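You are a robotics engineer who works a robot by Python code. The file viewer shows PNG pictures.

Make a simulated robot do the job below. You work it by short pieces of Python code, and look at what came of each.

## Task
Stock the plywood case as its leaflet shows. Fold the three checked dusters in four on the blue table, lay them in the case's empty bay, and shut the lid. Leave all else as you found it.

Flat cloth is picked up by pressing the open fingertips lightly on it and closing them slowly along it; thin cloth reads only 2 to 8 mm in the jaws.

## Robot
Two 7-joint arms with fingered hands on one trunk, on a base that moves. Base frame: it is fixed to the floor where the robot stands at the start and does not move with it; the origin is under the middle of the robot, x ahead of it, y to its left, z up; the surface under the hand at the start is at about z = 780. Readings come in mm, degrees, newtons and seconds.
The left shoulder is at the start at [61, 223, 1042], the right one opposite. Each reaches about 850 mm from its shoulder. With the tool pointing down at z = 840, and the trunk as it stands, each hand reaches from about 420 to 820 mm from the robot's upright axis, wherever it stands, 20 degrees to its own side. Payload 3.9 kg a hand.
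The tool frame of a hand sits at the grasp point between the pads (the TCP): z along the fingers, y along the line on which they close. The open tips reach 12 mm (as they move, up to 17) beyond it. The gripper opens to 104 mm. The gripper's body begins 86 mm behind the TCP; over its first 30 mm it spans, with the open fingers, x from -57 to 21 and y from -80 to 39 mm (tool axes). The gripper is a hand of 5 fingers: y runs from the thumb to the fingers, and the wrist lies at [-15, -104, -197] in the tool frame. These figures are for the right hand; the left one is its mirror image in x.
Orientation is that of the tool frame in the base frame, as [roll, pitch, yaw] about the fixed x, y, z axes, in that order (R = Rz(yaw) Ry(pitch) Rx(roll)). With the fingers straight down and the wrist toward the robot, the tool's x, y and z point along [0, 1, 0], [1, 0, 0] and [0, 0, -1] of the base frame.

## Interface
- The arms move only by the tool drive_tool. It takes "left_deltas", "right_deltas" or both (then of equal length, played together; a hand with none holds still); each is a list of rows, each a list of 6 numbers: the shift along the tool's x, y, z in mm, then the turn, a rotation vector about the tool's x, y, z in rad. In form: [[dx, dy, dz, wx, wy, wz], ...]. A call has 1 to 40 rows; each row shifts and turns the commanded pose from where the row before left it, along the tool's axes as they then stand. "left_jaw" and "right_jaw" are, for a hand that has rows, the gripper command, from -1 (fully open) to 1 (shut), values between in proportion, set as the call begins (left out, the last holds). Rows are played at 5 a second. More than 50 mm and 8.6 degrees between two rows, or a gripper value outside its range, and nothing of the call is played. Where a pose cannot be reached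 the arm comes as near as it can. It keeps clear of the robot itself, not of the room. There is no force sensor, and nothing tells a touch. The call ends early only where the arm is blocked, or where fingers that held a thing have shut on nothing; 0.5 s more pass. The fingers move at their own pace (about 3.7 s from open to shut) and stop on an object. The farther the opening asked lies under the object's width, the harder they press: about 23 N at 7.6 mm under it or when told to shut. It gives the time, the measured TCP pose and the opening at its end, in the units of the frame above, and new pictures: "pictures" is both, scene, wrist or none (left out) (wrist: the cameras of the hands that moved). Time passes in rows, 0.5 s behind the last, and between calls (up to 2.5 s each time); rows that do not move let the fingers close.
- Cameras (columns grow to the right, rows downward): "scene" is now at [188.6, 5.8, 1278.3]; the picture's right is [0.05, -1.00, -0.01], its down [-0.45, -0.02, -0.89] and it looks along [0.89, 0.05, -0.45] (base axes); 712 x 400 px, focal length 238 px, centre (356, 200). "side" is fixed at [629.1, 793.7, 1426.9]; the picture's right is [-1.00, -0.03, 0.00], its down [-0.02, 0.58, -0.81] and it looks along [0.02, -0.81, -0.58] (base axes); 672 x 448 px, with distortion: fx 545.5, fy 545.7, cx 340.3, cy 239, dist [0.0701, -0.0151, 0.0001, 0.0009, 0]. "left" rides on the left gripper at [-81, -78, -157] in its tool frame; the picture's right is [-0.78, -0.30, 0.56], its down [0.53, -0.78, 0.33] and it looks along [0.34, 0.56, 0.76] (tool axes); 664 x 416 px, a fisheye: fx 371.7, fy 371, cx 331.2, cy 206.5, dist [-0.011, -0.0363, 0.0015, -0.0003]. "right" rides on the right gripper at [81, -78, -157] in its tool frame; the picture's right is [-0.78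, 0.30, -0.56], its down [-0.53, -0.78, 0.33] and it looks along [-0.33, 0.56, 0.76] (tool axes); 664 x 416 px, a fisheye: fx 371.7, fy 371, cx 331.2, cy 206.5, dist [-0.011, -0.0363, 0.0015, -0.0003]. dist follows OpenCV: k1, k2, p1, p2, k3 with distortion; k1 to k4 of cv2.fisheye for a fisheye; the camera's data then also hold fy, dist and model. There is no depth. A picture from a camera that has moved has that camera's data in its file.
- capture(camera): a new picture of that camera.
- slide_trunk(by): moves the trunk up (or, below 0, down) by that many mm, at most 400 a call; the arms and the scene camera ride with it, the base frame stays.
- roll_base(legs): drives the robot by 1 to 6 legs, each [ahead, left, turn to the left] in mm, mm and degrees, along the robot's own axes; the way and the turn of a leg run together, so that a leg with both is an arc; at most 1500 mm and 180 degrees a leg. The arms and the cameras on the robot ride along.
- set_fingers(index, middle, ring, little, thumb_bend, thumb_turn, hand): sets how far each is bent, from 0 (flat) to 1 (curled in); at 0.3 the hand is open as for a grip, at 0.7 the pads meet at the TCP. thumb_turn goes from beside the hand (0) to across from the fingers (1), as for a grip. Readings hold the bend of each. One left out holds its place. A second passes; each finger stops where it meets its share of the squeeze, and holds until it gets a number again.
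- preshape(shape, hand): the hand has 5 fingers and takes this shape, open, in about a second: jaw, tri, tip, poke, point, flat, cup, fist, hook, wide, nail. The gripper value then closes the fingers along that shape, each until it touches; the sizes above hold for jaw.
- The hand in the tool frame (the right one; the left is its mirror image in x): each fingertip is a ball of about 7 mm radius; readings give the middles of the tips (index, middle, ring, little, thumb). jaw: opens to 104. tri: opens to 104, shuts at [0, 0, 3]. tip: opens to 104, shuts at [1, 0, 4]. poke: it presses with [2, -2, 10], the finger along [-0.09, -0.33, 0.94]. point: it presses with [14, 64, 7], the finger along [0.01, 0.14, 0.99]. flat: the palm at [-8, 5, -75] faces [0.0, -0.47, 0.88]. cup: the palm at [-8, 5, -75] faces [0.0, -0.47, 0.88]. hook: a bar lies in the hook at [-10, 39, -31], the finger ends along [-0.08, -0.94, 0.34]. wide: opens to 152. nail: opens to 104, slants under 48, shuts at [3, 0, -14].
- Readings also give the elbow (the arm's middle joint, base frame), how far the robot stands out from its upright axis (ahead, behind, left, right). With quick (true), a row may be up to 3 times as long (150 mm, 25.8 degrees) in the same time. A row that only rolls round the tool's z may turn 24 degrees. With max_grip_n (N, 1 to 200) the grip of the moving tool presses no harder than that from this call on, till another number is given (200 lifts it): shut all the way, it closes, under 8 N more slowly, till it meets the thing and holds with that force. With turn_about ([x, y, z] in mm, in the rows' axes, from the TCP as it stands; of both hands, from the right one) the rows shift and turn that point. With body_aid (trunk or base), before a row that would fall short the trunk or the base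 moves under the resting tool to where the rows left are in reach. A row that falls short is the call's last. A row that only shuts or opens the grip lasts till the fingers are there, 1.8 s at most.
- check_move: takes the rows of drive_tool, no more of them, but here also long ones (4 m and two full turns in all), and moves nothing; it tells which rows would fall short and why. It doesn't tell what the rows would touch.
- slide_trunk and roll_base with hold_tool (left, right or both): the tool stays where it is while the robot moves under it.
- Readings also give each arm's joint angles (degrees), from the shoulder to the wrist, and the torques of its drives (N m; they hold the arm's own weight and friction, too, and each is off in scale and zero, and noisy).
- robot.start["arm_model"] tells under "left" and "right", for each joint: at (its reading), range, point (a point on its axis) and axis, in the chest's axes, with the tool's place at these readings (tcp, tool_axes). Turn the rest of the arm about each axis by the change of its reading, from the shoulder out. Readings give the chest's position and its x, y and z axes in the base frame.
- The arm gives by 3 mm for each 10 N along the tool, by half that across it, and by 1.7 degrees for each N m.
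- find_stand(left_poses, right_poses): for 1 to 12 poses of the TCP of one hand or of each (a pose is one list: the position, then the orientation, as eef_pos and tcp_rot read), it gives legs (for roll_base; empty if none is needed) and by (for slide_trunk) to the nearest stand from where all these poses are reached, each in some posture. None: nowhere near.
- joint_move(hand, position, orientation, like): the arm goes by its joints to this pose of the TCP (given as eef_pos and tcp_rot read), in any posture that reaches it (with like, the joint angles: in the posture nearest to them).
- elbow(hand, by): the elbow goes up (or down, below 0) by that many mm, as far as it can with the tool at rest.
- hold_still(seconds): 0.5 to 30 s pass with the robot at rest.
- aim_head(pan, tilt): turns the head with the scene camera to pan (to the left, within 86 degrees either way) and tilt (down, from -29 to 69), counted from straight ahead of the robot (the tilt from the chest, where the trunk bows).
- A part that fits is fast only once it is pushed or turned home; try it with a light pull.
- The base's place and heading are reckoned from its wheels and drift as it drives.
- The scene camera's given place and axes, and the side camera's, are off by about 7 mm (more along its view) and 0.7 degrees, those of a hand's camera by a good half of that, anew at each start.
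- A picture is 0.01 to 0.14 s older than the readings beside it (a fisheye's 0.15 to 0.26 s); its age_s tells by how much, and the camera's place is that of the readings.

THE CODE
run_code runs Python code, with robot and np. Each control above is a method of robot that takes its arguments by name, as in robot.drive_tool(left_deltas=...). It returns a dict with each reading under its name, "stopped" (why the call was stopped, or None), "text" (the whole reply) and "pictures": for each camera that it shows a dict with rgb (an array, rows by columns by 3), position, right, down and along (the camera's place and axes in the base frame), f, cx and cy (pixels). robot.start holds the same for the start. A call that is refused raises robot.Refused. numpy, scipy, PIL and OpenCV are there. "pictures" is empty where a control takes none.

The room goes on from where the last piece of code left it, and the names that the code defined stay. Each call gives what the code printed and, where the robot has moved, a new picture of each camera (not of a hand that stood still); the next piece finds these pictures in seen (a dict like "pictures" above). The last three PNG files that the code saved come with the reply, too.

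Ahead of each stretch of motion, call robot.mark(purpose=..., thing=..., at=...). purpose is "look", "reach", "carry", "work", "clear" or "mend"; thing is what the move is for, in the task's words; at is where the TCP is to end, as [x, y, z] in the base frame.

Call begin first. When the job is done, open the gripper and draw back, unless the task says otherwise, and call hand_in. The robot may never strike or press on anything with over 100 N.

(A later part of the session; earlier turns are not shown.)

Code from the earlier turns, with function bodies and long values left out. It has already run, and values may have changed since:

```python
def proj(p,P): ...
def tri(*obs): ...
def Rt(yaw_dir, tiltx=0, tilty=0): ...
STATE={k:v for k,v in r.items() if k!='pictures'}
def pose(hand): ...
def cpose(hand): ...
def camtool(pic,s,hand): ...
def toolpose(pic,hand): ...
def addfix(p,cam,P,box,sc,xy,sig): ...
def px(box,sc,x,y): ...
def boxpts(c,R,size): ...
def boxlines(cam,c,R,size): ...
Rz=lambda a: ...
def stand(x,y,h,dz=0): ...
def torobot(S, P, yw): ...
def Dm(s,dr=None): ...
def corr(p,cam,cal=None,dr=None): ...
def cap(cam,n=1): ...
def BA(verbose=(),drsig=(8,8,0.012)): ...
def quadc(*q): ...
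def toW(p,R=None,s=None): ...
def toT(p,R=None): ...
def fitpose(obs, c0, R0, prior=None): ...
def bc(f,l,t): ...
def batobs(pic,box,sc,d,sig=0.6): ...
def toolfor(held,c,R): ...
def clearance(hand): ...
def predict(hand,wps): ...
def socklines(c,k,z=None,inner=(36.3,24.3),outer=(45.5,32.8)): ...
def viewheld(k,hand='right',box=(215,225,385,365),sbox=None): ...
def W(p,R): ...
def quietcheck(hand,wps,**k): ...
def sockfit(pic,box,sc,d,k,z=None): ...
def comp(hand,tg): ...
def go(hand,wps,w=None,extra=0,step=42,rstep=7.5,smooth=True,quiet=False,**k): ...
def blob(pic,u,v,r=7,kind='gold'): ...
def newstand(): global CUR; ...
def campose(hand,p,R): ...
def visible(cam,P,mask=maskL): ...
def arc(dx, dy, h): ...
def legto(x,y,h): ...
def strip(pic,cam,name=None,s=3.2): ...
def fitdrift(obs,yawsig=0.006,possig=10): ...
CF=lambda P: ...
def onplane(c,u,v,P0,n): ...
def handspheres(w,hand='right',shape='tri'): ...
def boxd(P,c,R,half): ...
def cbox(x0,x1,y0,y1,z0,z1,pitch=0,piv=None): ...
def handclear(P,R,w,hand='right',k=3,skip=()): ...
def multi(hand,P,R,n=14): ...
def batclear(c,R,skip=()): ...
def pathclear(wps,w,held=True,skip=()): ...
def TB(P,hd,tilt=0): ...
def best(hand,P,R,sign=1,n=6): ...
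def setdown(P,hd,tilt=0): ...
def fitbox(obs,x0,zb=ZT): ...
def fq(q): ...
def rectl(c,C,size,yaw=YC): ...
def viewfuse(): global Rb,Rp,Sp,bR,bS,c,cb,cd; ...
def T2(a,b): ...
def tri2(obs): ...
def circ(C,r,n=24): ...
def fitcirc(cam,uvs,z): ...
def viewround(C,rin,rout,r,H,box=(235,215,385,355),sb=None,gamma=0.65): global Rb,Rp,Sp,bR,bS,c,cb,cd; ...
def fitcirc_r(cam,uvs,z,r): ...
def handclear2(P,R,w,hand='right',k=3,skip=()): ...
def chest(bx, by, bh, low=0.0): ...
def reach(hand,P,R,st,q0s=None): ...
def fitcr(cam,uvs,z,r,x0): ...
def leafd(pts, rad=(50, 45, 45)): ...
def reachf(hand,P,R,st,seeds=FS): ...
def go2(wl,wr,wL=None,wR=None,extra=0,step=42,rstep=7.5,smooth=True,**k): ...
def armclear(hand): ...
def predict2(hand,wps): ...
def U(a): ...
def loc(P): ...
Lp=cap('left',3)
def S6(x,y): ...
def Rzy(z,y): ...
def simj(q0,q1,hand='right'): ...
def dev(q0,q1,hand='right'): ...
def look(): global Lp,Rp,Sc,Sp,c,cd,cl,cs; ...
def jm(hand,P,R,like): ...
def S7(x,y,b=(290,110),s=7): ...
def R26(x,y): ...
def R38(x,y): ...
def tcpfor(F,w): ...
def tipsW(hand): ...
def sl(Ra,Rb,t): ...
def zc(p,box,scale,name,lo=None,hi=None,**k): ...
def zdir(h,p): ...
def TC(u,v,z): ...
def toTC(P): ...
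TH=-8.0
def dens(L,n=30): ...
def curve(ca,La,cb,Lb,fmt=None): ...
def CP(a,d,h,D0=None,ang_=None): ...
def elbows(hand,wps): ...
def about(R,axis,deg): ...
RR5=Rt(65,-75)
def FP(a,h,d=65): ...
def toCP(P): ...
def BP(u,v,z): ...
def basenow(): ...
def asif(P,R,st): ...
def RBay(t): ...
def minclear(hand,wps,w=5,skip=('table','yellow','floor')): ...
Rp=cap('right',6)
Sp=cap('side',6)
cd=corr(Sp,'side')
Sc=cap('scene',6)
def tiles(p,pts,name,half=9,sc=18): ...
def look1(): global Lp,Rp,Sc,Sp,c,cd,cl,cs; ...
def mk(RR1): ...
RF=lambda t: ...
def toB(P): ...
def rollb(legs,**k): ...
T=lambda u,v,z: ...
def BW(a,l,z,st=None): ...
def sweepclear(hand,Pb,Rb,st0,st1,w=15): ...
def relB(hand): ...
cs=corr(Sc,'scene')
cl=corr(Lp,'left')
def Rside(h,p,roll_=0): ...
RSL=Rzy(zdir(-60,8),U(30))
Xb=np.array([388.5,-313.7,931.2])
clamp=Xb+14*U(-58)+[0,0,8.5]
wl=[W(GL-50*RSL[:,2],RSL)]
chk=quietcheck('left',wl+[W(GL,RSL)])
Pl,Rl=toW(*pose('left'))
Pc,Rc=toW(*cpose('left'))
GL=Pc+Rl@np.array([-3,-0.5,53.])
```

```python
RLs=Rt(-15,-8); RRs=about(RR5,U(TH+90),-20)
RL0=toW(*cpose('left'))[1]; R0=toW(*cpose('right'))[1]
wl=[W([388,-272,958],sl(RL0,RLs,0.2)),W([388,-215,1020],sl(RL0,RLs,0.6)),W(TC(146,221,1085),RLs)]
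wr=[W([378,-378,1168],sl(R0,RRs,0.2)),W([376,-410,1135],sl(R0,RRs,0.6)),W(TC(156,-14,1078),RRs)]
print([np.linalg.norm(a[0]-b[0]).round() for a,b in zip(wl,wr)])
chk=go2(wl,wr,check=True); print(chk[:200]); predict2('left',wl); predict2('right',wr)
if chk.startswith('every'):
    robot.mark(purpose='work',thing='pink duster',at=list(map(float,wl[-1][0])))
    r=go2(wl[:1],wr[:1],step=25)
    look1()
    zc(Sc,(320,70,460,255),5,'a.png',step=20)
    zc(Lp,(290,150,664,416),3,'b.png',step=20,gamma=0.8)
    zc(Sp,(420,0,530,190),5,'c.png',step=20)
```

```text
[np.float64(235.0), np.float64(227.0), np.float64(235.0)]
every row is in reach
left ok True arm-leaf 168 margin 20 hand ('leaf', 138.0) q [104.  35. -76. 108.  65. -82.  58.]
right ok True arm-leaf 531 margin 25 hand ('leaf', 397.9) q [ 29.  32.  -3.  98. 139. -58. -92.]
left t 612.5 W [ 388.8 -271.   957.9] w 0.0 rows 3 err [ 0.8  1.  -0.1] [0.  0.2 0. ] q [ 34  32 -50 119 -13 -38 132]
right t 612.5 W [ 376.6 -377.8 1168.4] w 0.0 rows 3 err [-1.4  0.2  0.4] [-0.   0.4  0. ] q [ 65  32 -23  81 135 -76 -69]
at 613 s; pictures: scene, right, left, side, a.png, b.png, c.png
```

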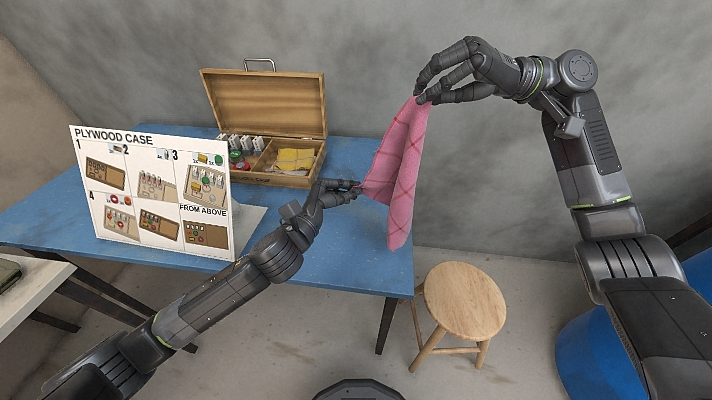

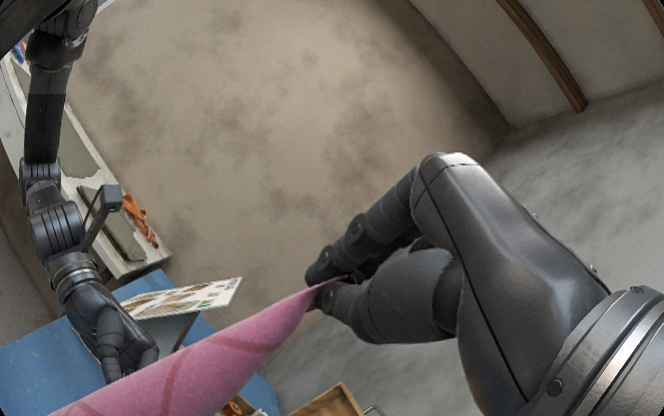

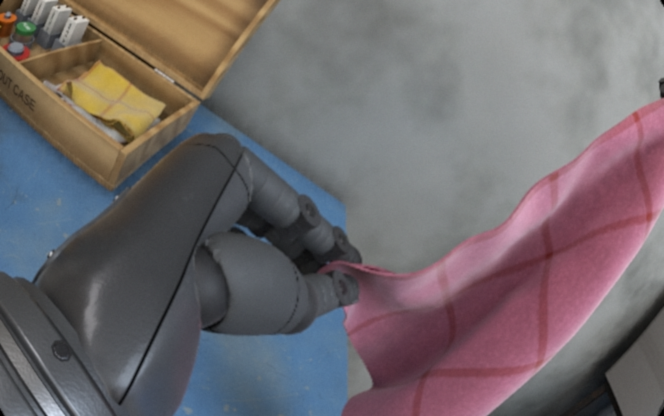

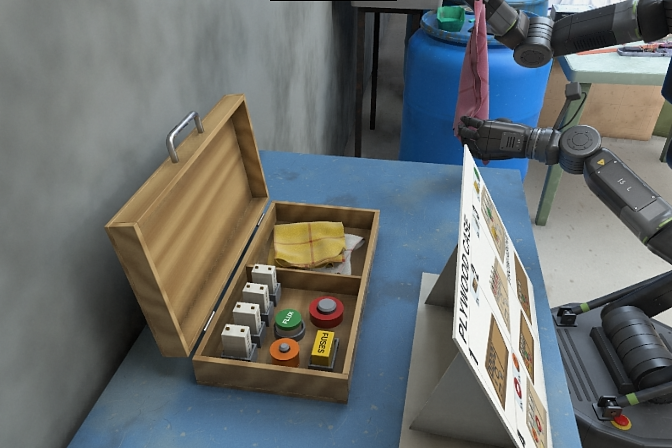

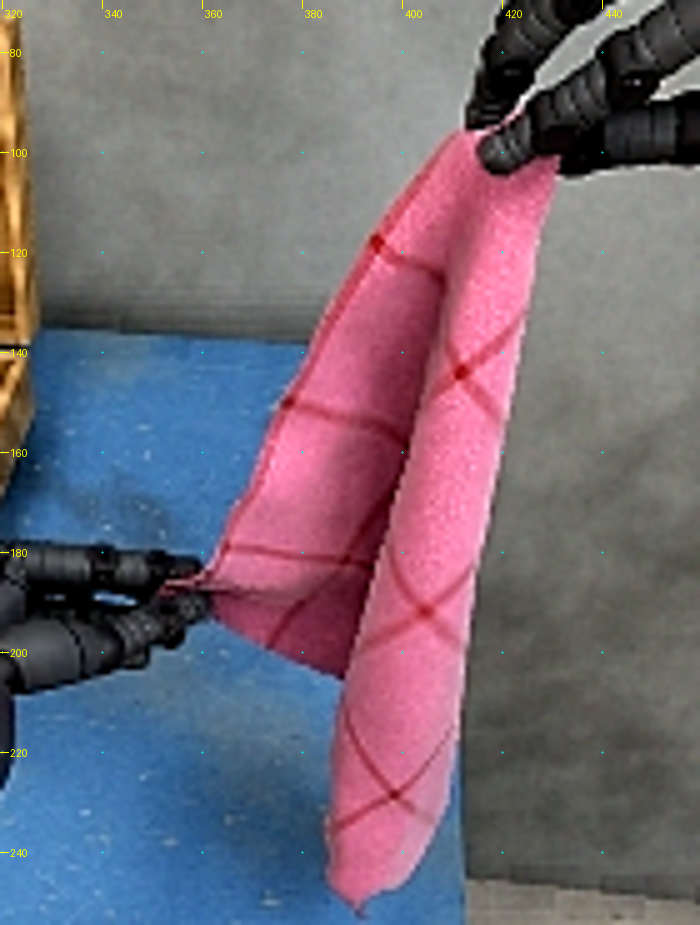

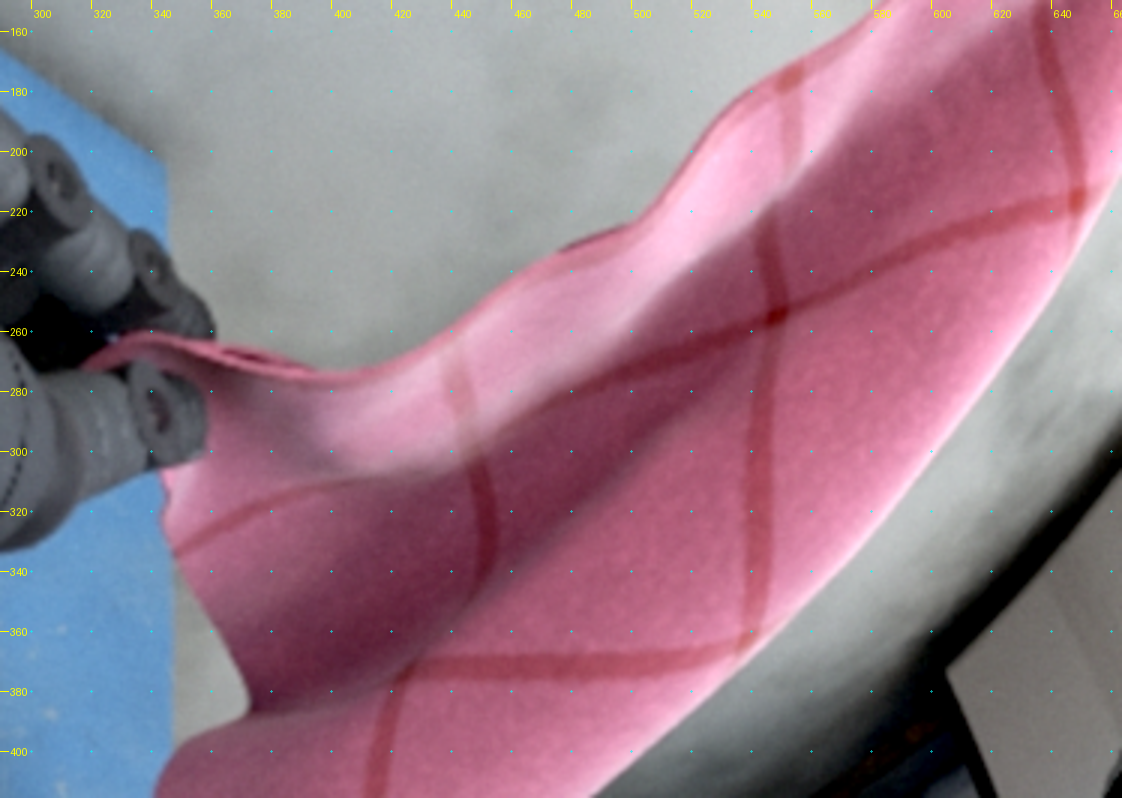

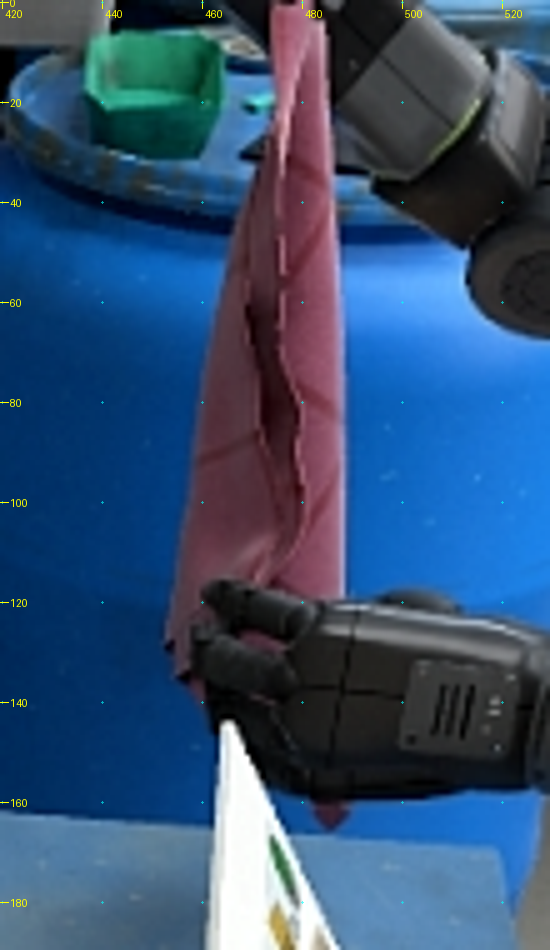

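```python
robot.mark(purpose='mend',thing='pink duster',at=list(map(float,toT([388,-218,1005]))))
r=go('left',[W([388,-218,1005],sl(RL0,RLs,0.5))],w=0,max_grip_n=3,extra=2,step=25)
look1()
zc(Sc,(300,70,460,255),5,'a.png',step=20)
zc(Lp,(290,150,664,416),3,'b.png',step=20,gamma=0.8)
zc(Sp,(420,0,530,190),5,'c.png',step=20)
print(STATE['left_bend'],STATE['left_fingertips'])
```

```text
left t 615.0 W [ 388.1 -218.  1004.5] [158.8, 48.0, 80.1] w 0.0 rows 7 err [ 0.1 -0.  -0.5] [ 0.1  0.1 -0.2] q [ 66  49 -64 124  28 -50 104]
[0.68, 0.7, 0.72, 0.72, 0.7, 1.0] [[-6.5, 3.7, 5.1], [11.3, 4.6, 4.4], [28.0, -0.5, 0.7], [42.8, 2.7, -11.2], [1.8, -8.0, 4.0]]
at 615 s; pictures: scene, left, side, a.png, b.png, c.png
```

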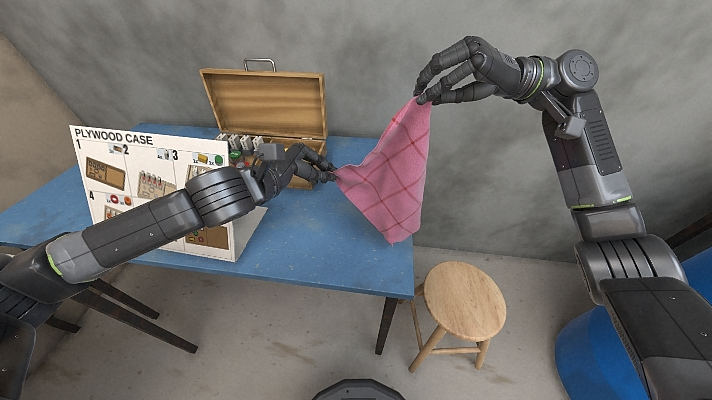

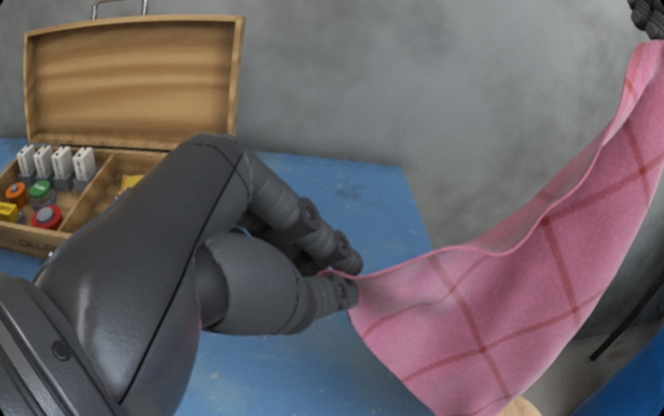

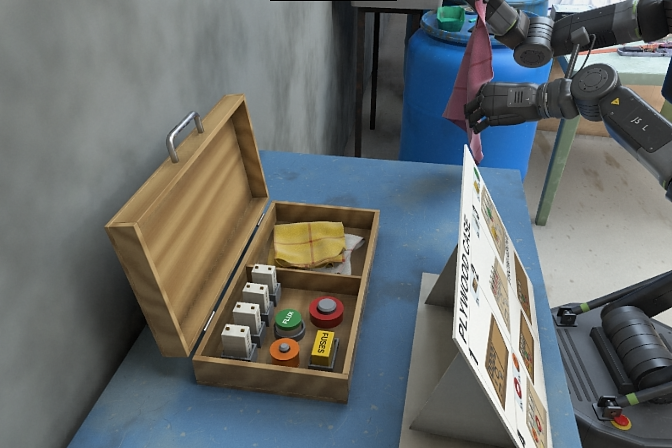

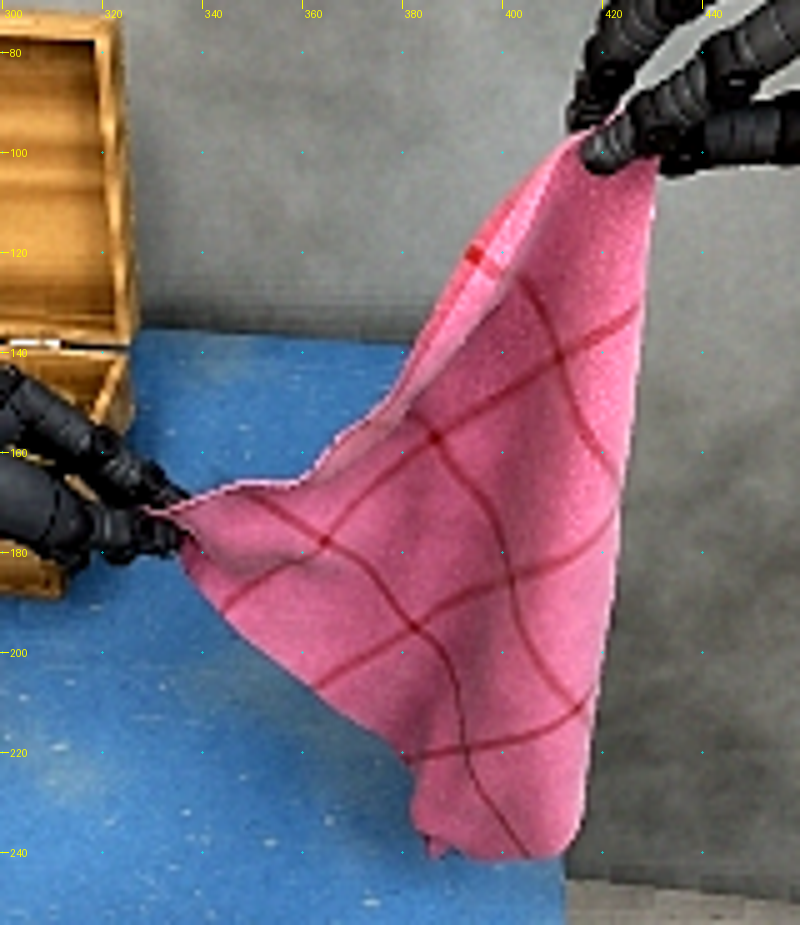

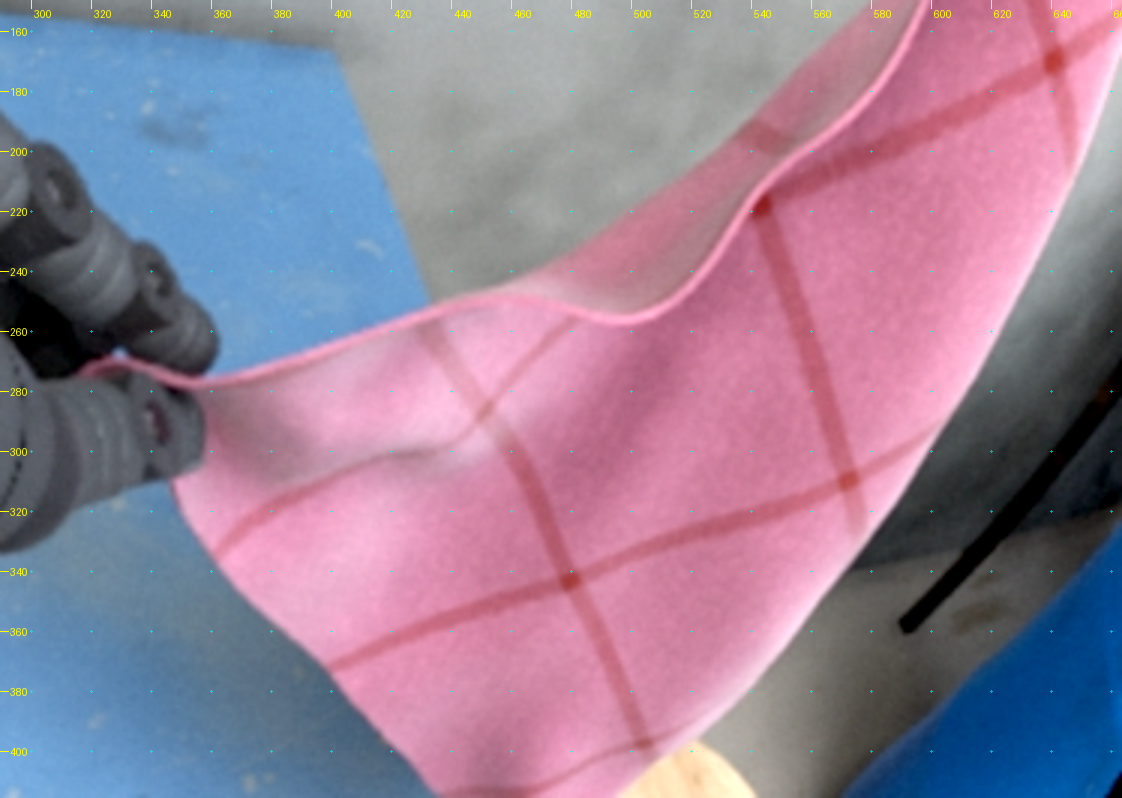

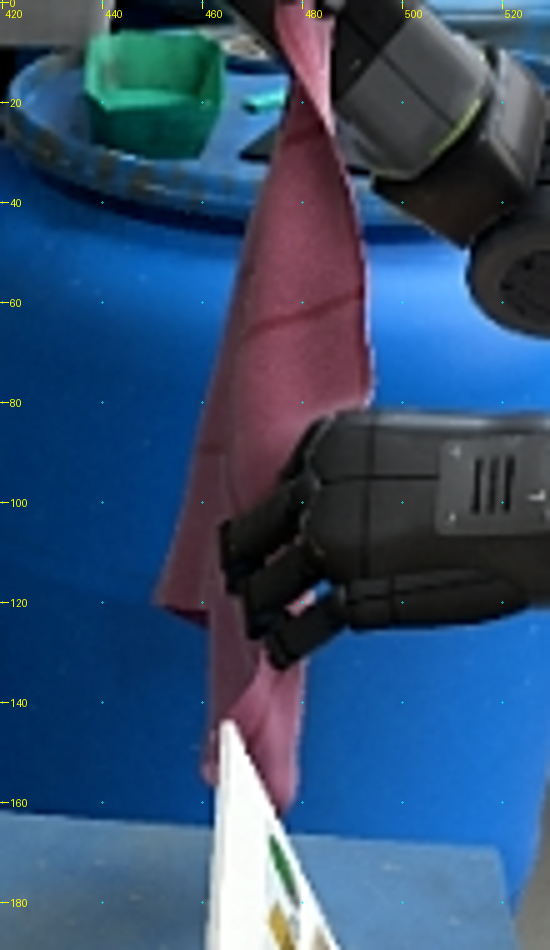

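```python
wl=[W([390,-205,1045],sl(RL0,RLs,0.75)),W(TC(146,222,1085),RLs)]
wr=[W([376,-410,1128],sl(R0,RRs,0.6)),W(TC(156,-15,1078),RRs)]
chk=go2(wl,wr,check=True); print(chk[:200])
if chk.startswith('every'):
    robot.mark(purpose='work',thing='pink duster',at=list(map(float,wl[-1][0])))
    r=go2(wl,wr,wL=0,wR=0,step=28,max_grip_n=13)
    look1()
    zc(Sc,(260,80,520,290),4.5,'a.png',step=20)
    zc(Lp,(290,150,664,416),3,'b.png',step=20,gamma=0.8)
    zc(Sp,(420,0,550,200),5,'c.png',step=20)
```

```text
every row is in reach
left t 619.7 W [ 394.3 -203.4 1085. ] w 0.0 rows 7 err [ 0.6 -1.1  0. ] [0.5 0.2 0.1] q [103  34 -75 107  65 -83  57]
right t 619.7 W [ 369.1 -439.3 1078.3] w 0.0 rows 7 err [-1.6 -0.8  0.3] [-0.   0.2 -0.1] q [ 28  31  -1  98 139 -59 -91]
at 620 s; pictures: scene, right, left, side, a.png, b.png, c.png
```

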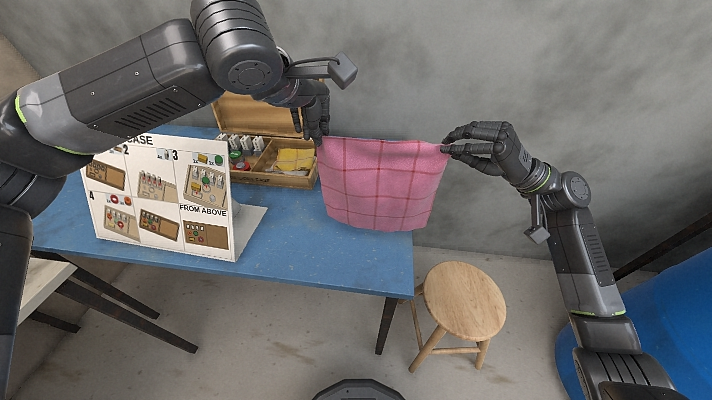

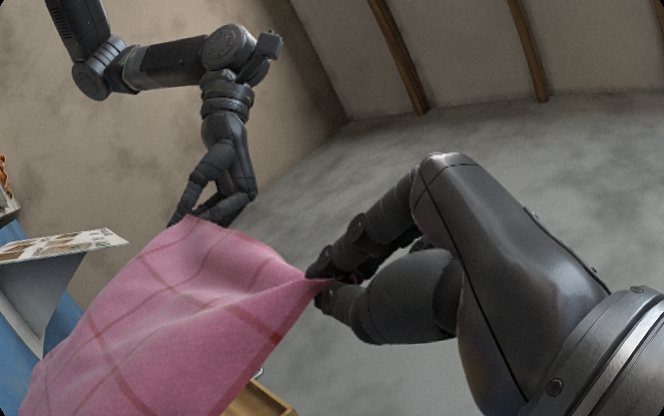

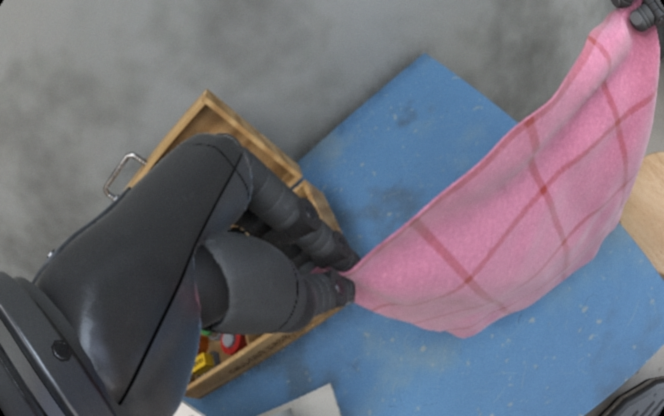

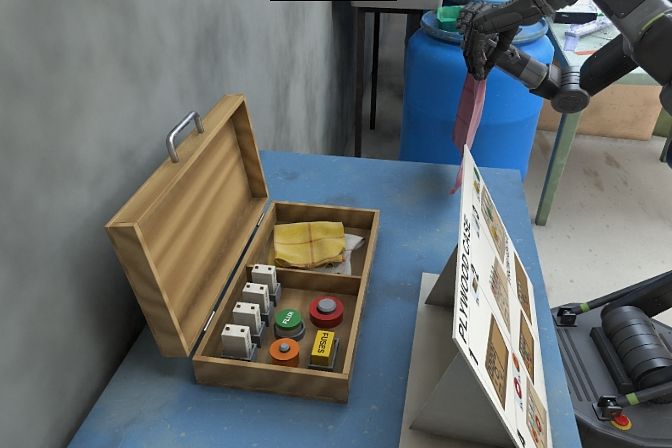

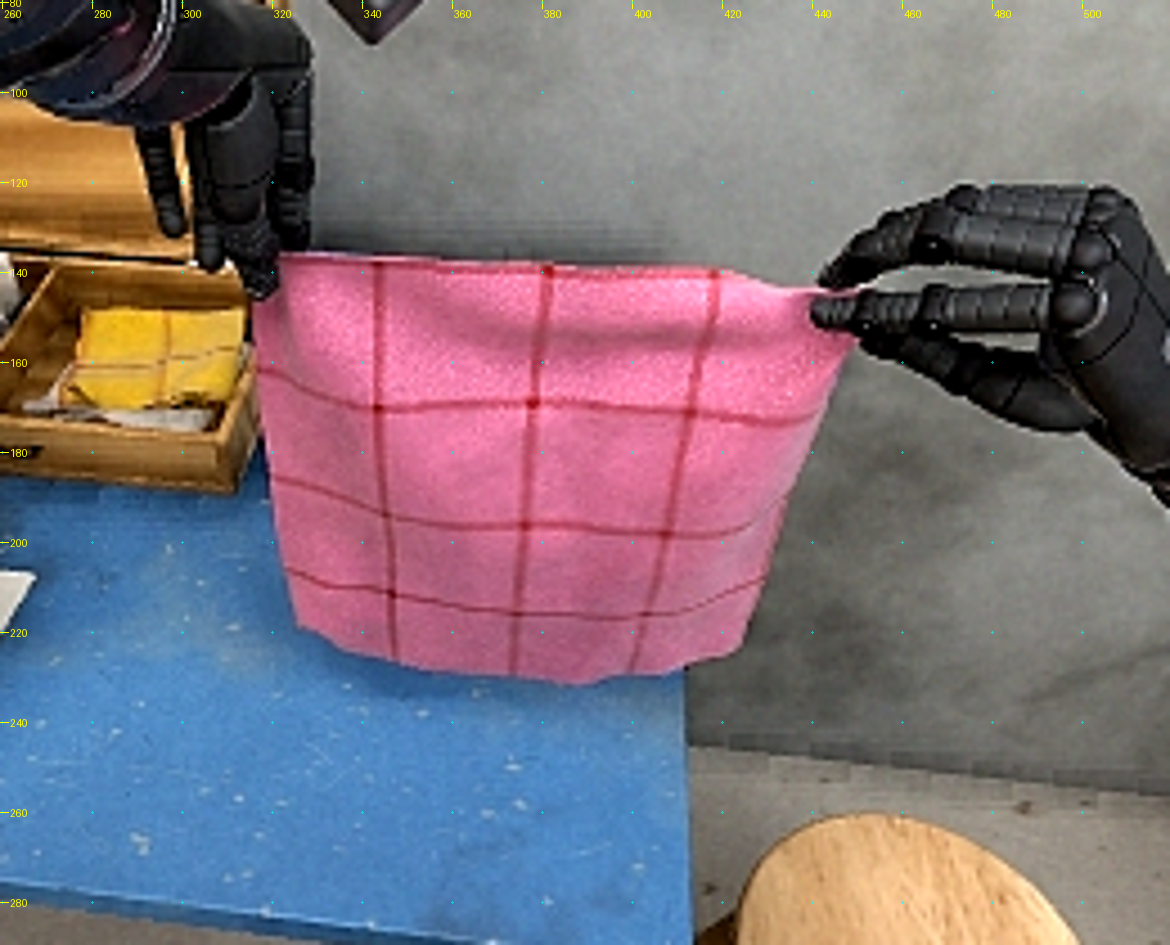

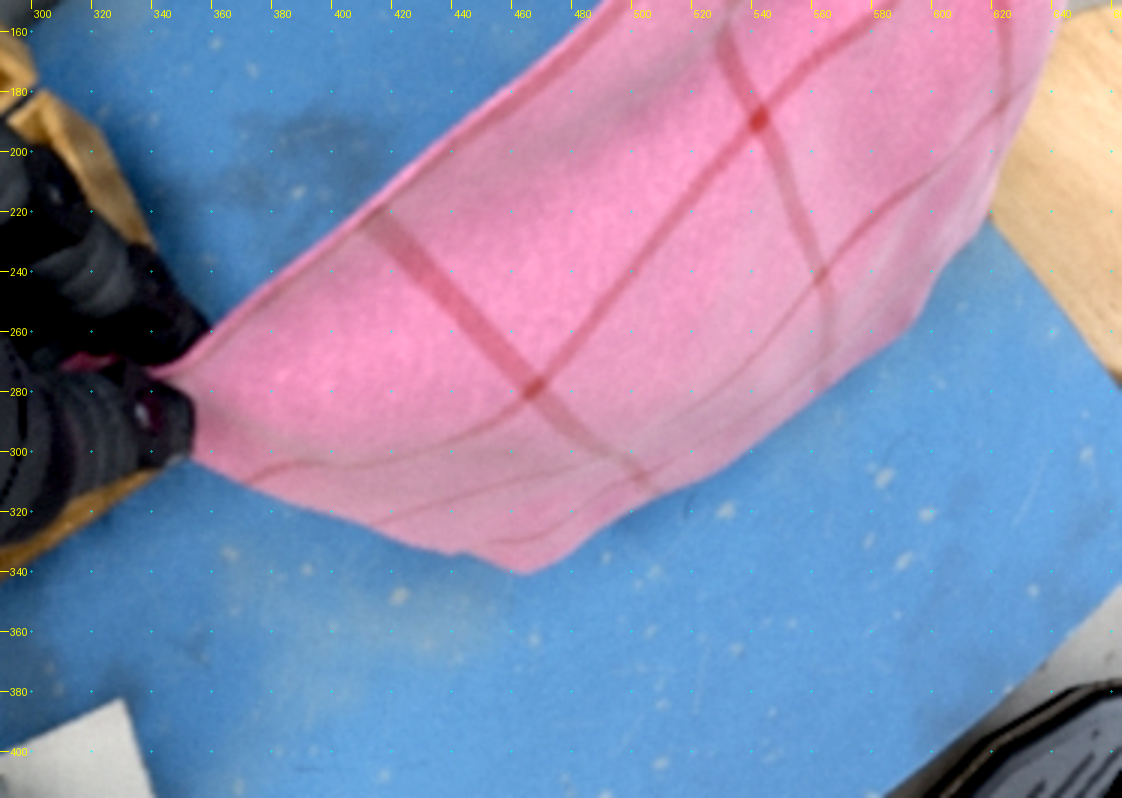

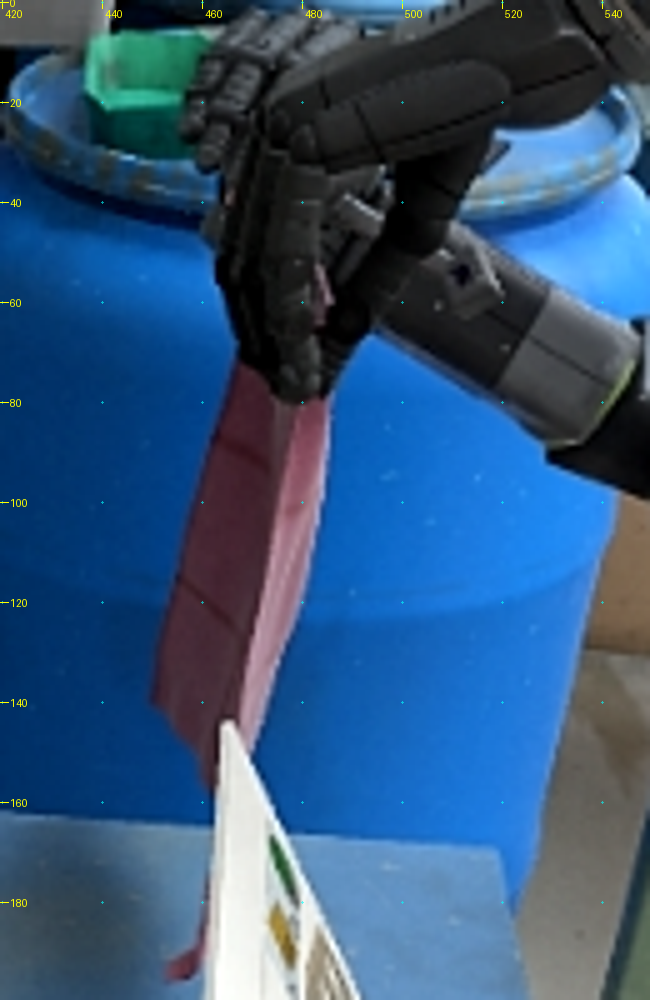

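```python
look1()
zc(Sc,(300,120,470,245),7,'a.png',step=10)
zc(Lp,(340,0,664,360),3.3,'b.png',step=20,gamma=0.8)
```

```text
at 621 s; pictures: a.png, b.png
```

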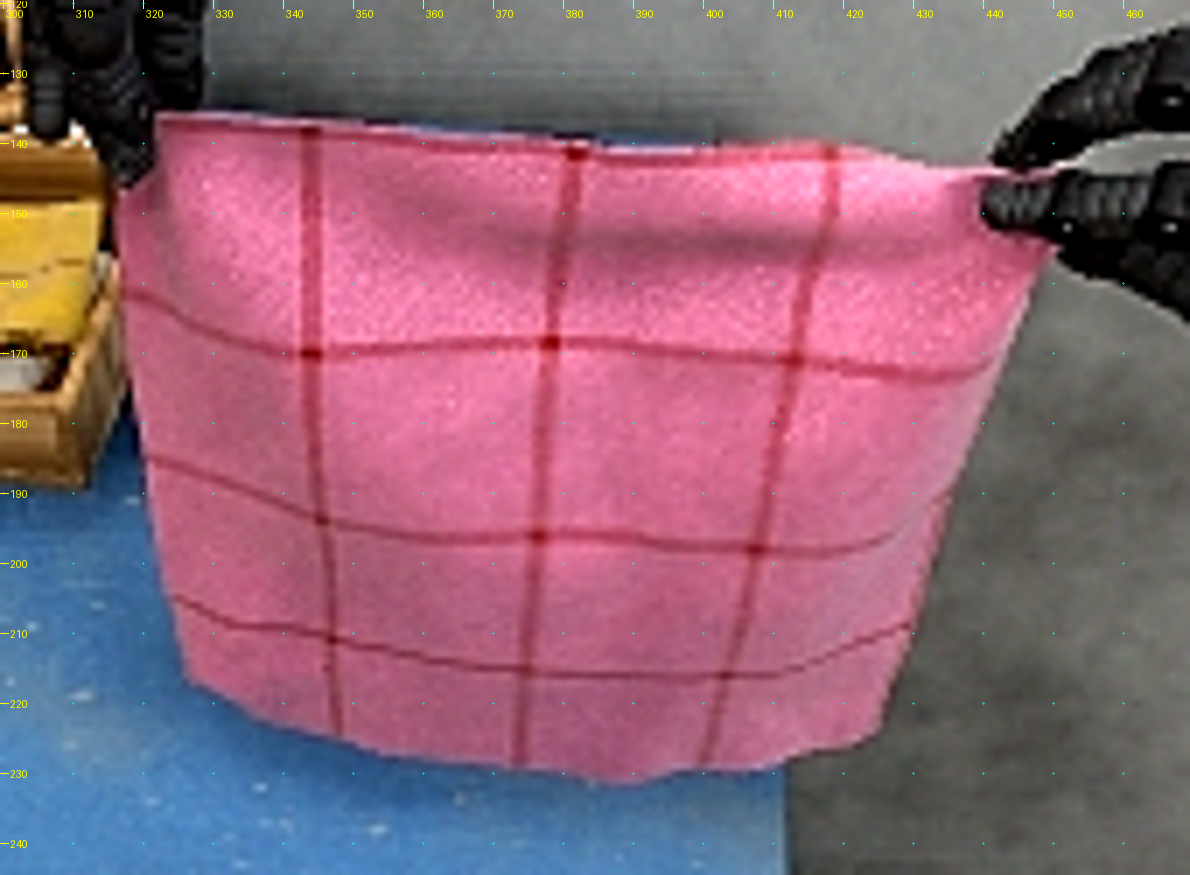

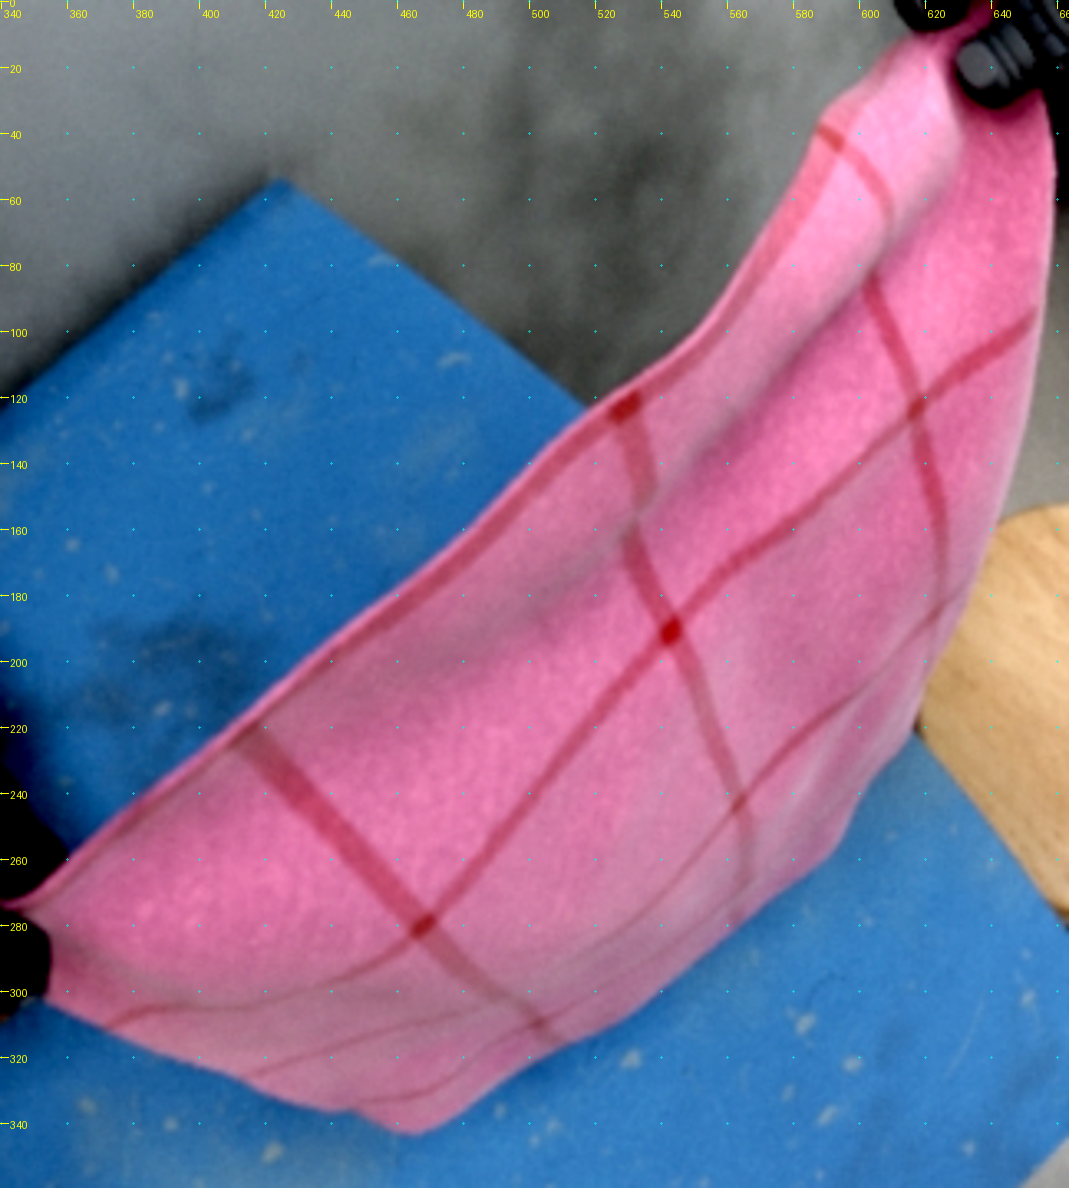

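```python
for n,a,b in [('t2',(381.8,141.2),(529,123)),('t3',(418.7,141.3),(589,39)),('11',(344,170),(468,280)),('12',(378.3,168.5),(542.7,191)),('13',(412.8,171),(617,123)),('22',(376.5,196),(563.5,243.5)),('23',(407.5,198),(624,186)),('31',(347,210.8),(503,309)),('32',(374.7,215),(566,267)),('b1',(348.2,224.5),(509,316)),('b2',(373.7,229),(562,279)),('bL',(326,216),(466,342)),('bR',(424.5,224),(638,170))]:
    X,e=tri((cs,*a),(cl,*b)); print(n,toTC(X).round(0),e)
X,e=tri((cs,326,216),(cd,455,195)); print(toTC(X).round(0),e)
X,e=tri((cs,424.5,224),(cd,450,139)); print(toTC(X).round(0),e)
```

```text
t2 [ 144.  104. 1092.] [[0.1, -0.1], [-0.1, 0.4]]
t3 [ 161.   36. 1086.] [[0.2, -0.3], [0.1, 1.0]]
11 [ 130.  175. 1027.] [[0.2, -0.0], [-0.4, 0.4]]
12 [ 145.  107. 1026.] [[0.1, -0.0], [-0.1, 0.2]]
13 [ 141.   38. 1030.] [[0.2, -0.2], [-0.1, 0.7]]
22 [132. 106. 960.] [[0.1, -0.0], [-0.1, 0.2]]
23 [130.  39. 965.] [[0.2, -0.1], [-0.2, 0.5]]
31 [141. 175. 890.] [[0.3, -0.0], [-0.5, 0.5]]
32 [134. 106. 894.] [[0.4, -0.1], [-0.5, 0.9]]
b1 [149. 176. 826.] [[-0.1, 0.0], [0.2, -0.2]]
b2 [145. 107. 824.] [[0.2, -0.0], [-0.2, 0.4]]
bL [143. 229. 859.] [[1.3, 0.1], [-2.5, 2.2]]
bR [159. -27. 858.] [[3.2, -2.1], [-1.7, 8.7]]
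[163. 240. 834.] [[-0.1, 0.3], [-0.3, -0.3]]
[173. -25. 833.] [[0.2, -0.4], [0.3, 0.4]]
at 621 s; pictures: none, as the robot has not moved
```

```python
LD=[(139,1040),(93,1013),(45,989),(14,915)]
wl=[W(TC(u,222,z),Rt(-15+3*i,-8+2*i)) for i,(u,z) in enumerate(LD)]
wr=[W(TC(u+10,-15,z-7),RRs) for u,z in LD]
fl=[W(TC(60,222,850),Rt(-2,14)),W(TC(118,222,796),Rt(2,27))]; fr=[W(TC(64,-15,846),about(RR5,U(TH+90),-10)),W(TC(118,-15,795),RR5)]
print(go2(wl+fl,wr+fr,check=True)[:200]); predict2('left',wl+fl); predict2('right',wr+fr); print(minclear('right',wr+fr,0,skip=('yellow',))[:2])
chk=go2(wl,wr,check=True)
if chk.startswith('every'):
    robot.mark(purpose='work',thing='pink duster',at=list(map(float,wl[-1][0])))
    r=go2(wl,wr,step=26)
    look()
    zc(Sc,(280,200,480,320),6,'a.png',step=10)
    zc(Lp,(300,0,664,416),2.6,'b.png',step=20,gamma=0.8)
    zc(Rp,(0,100,400,416),2.6,'c.png',step=20,gamma=0.8)
```

```text
every row is in reach
left ok True arm-leaf 118 margin 10 hand ('front', 136.8) q [ 80.  25. -89.  86.  68. -80.  65.]
right ok True arm-leaf 578 margin 24 hand ('front', 373.8) q [  11.   21.   -4.   71.  139.  -75. -110.]
[('table', 24.0), ('front', 377.6)]
left t 624.2 W [ 263.6 -184.2  915.7] w 0.0 rows 9 err [ 0.6 -0.3  0.7] [ 0.1 -0.1  0. ] q [ 88  40 -87 136  46 -92  89]
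right t 624.2 W [ 238.7 -421.   908.6] w 0.0 rows 9 err [-1.3 -0.9  0.6] [-0.   0.2 -0.1] q [  -5   24    5  105  140  -72 -113]
at 625 s; pictures: scene, right, left, side, a.png, b.png, c.png
```

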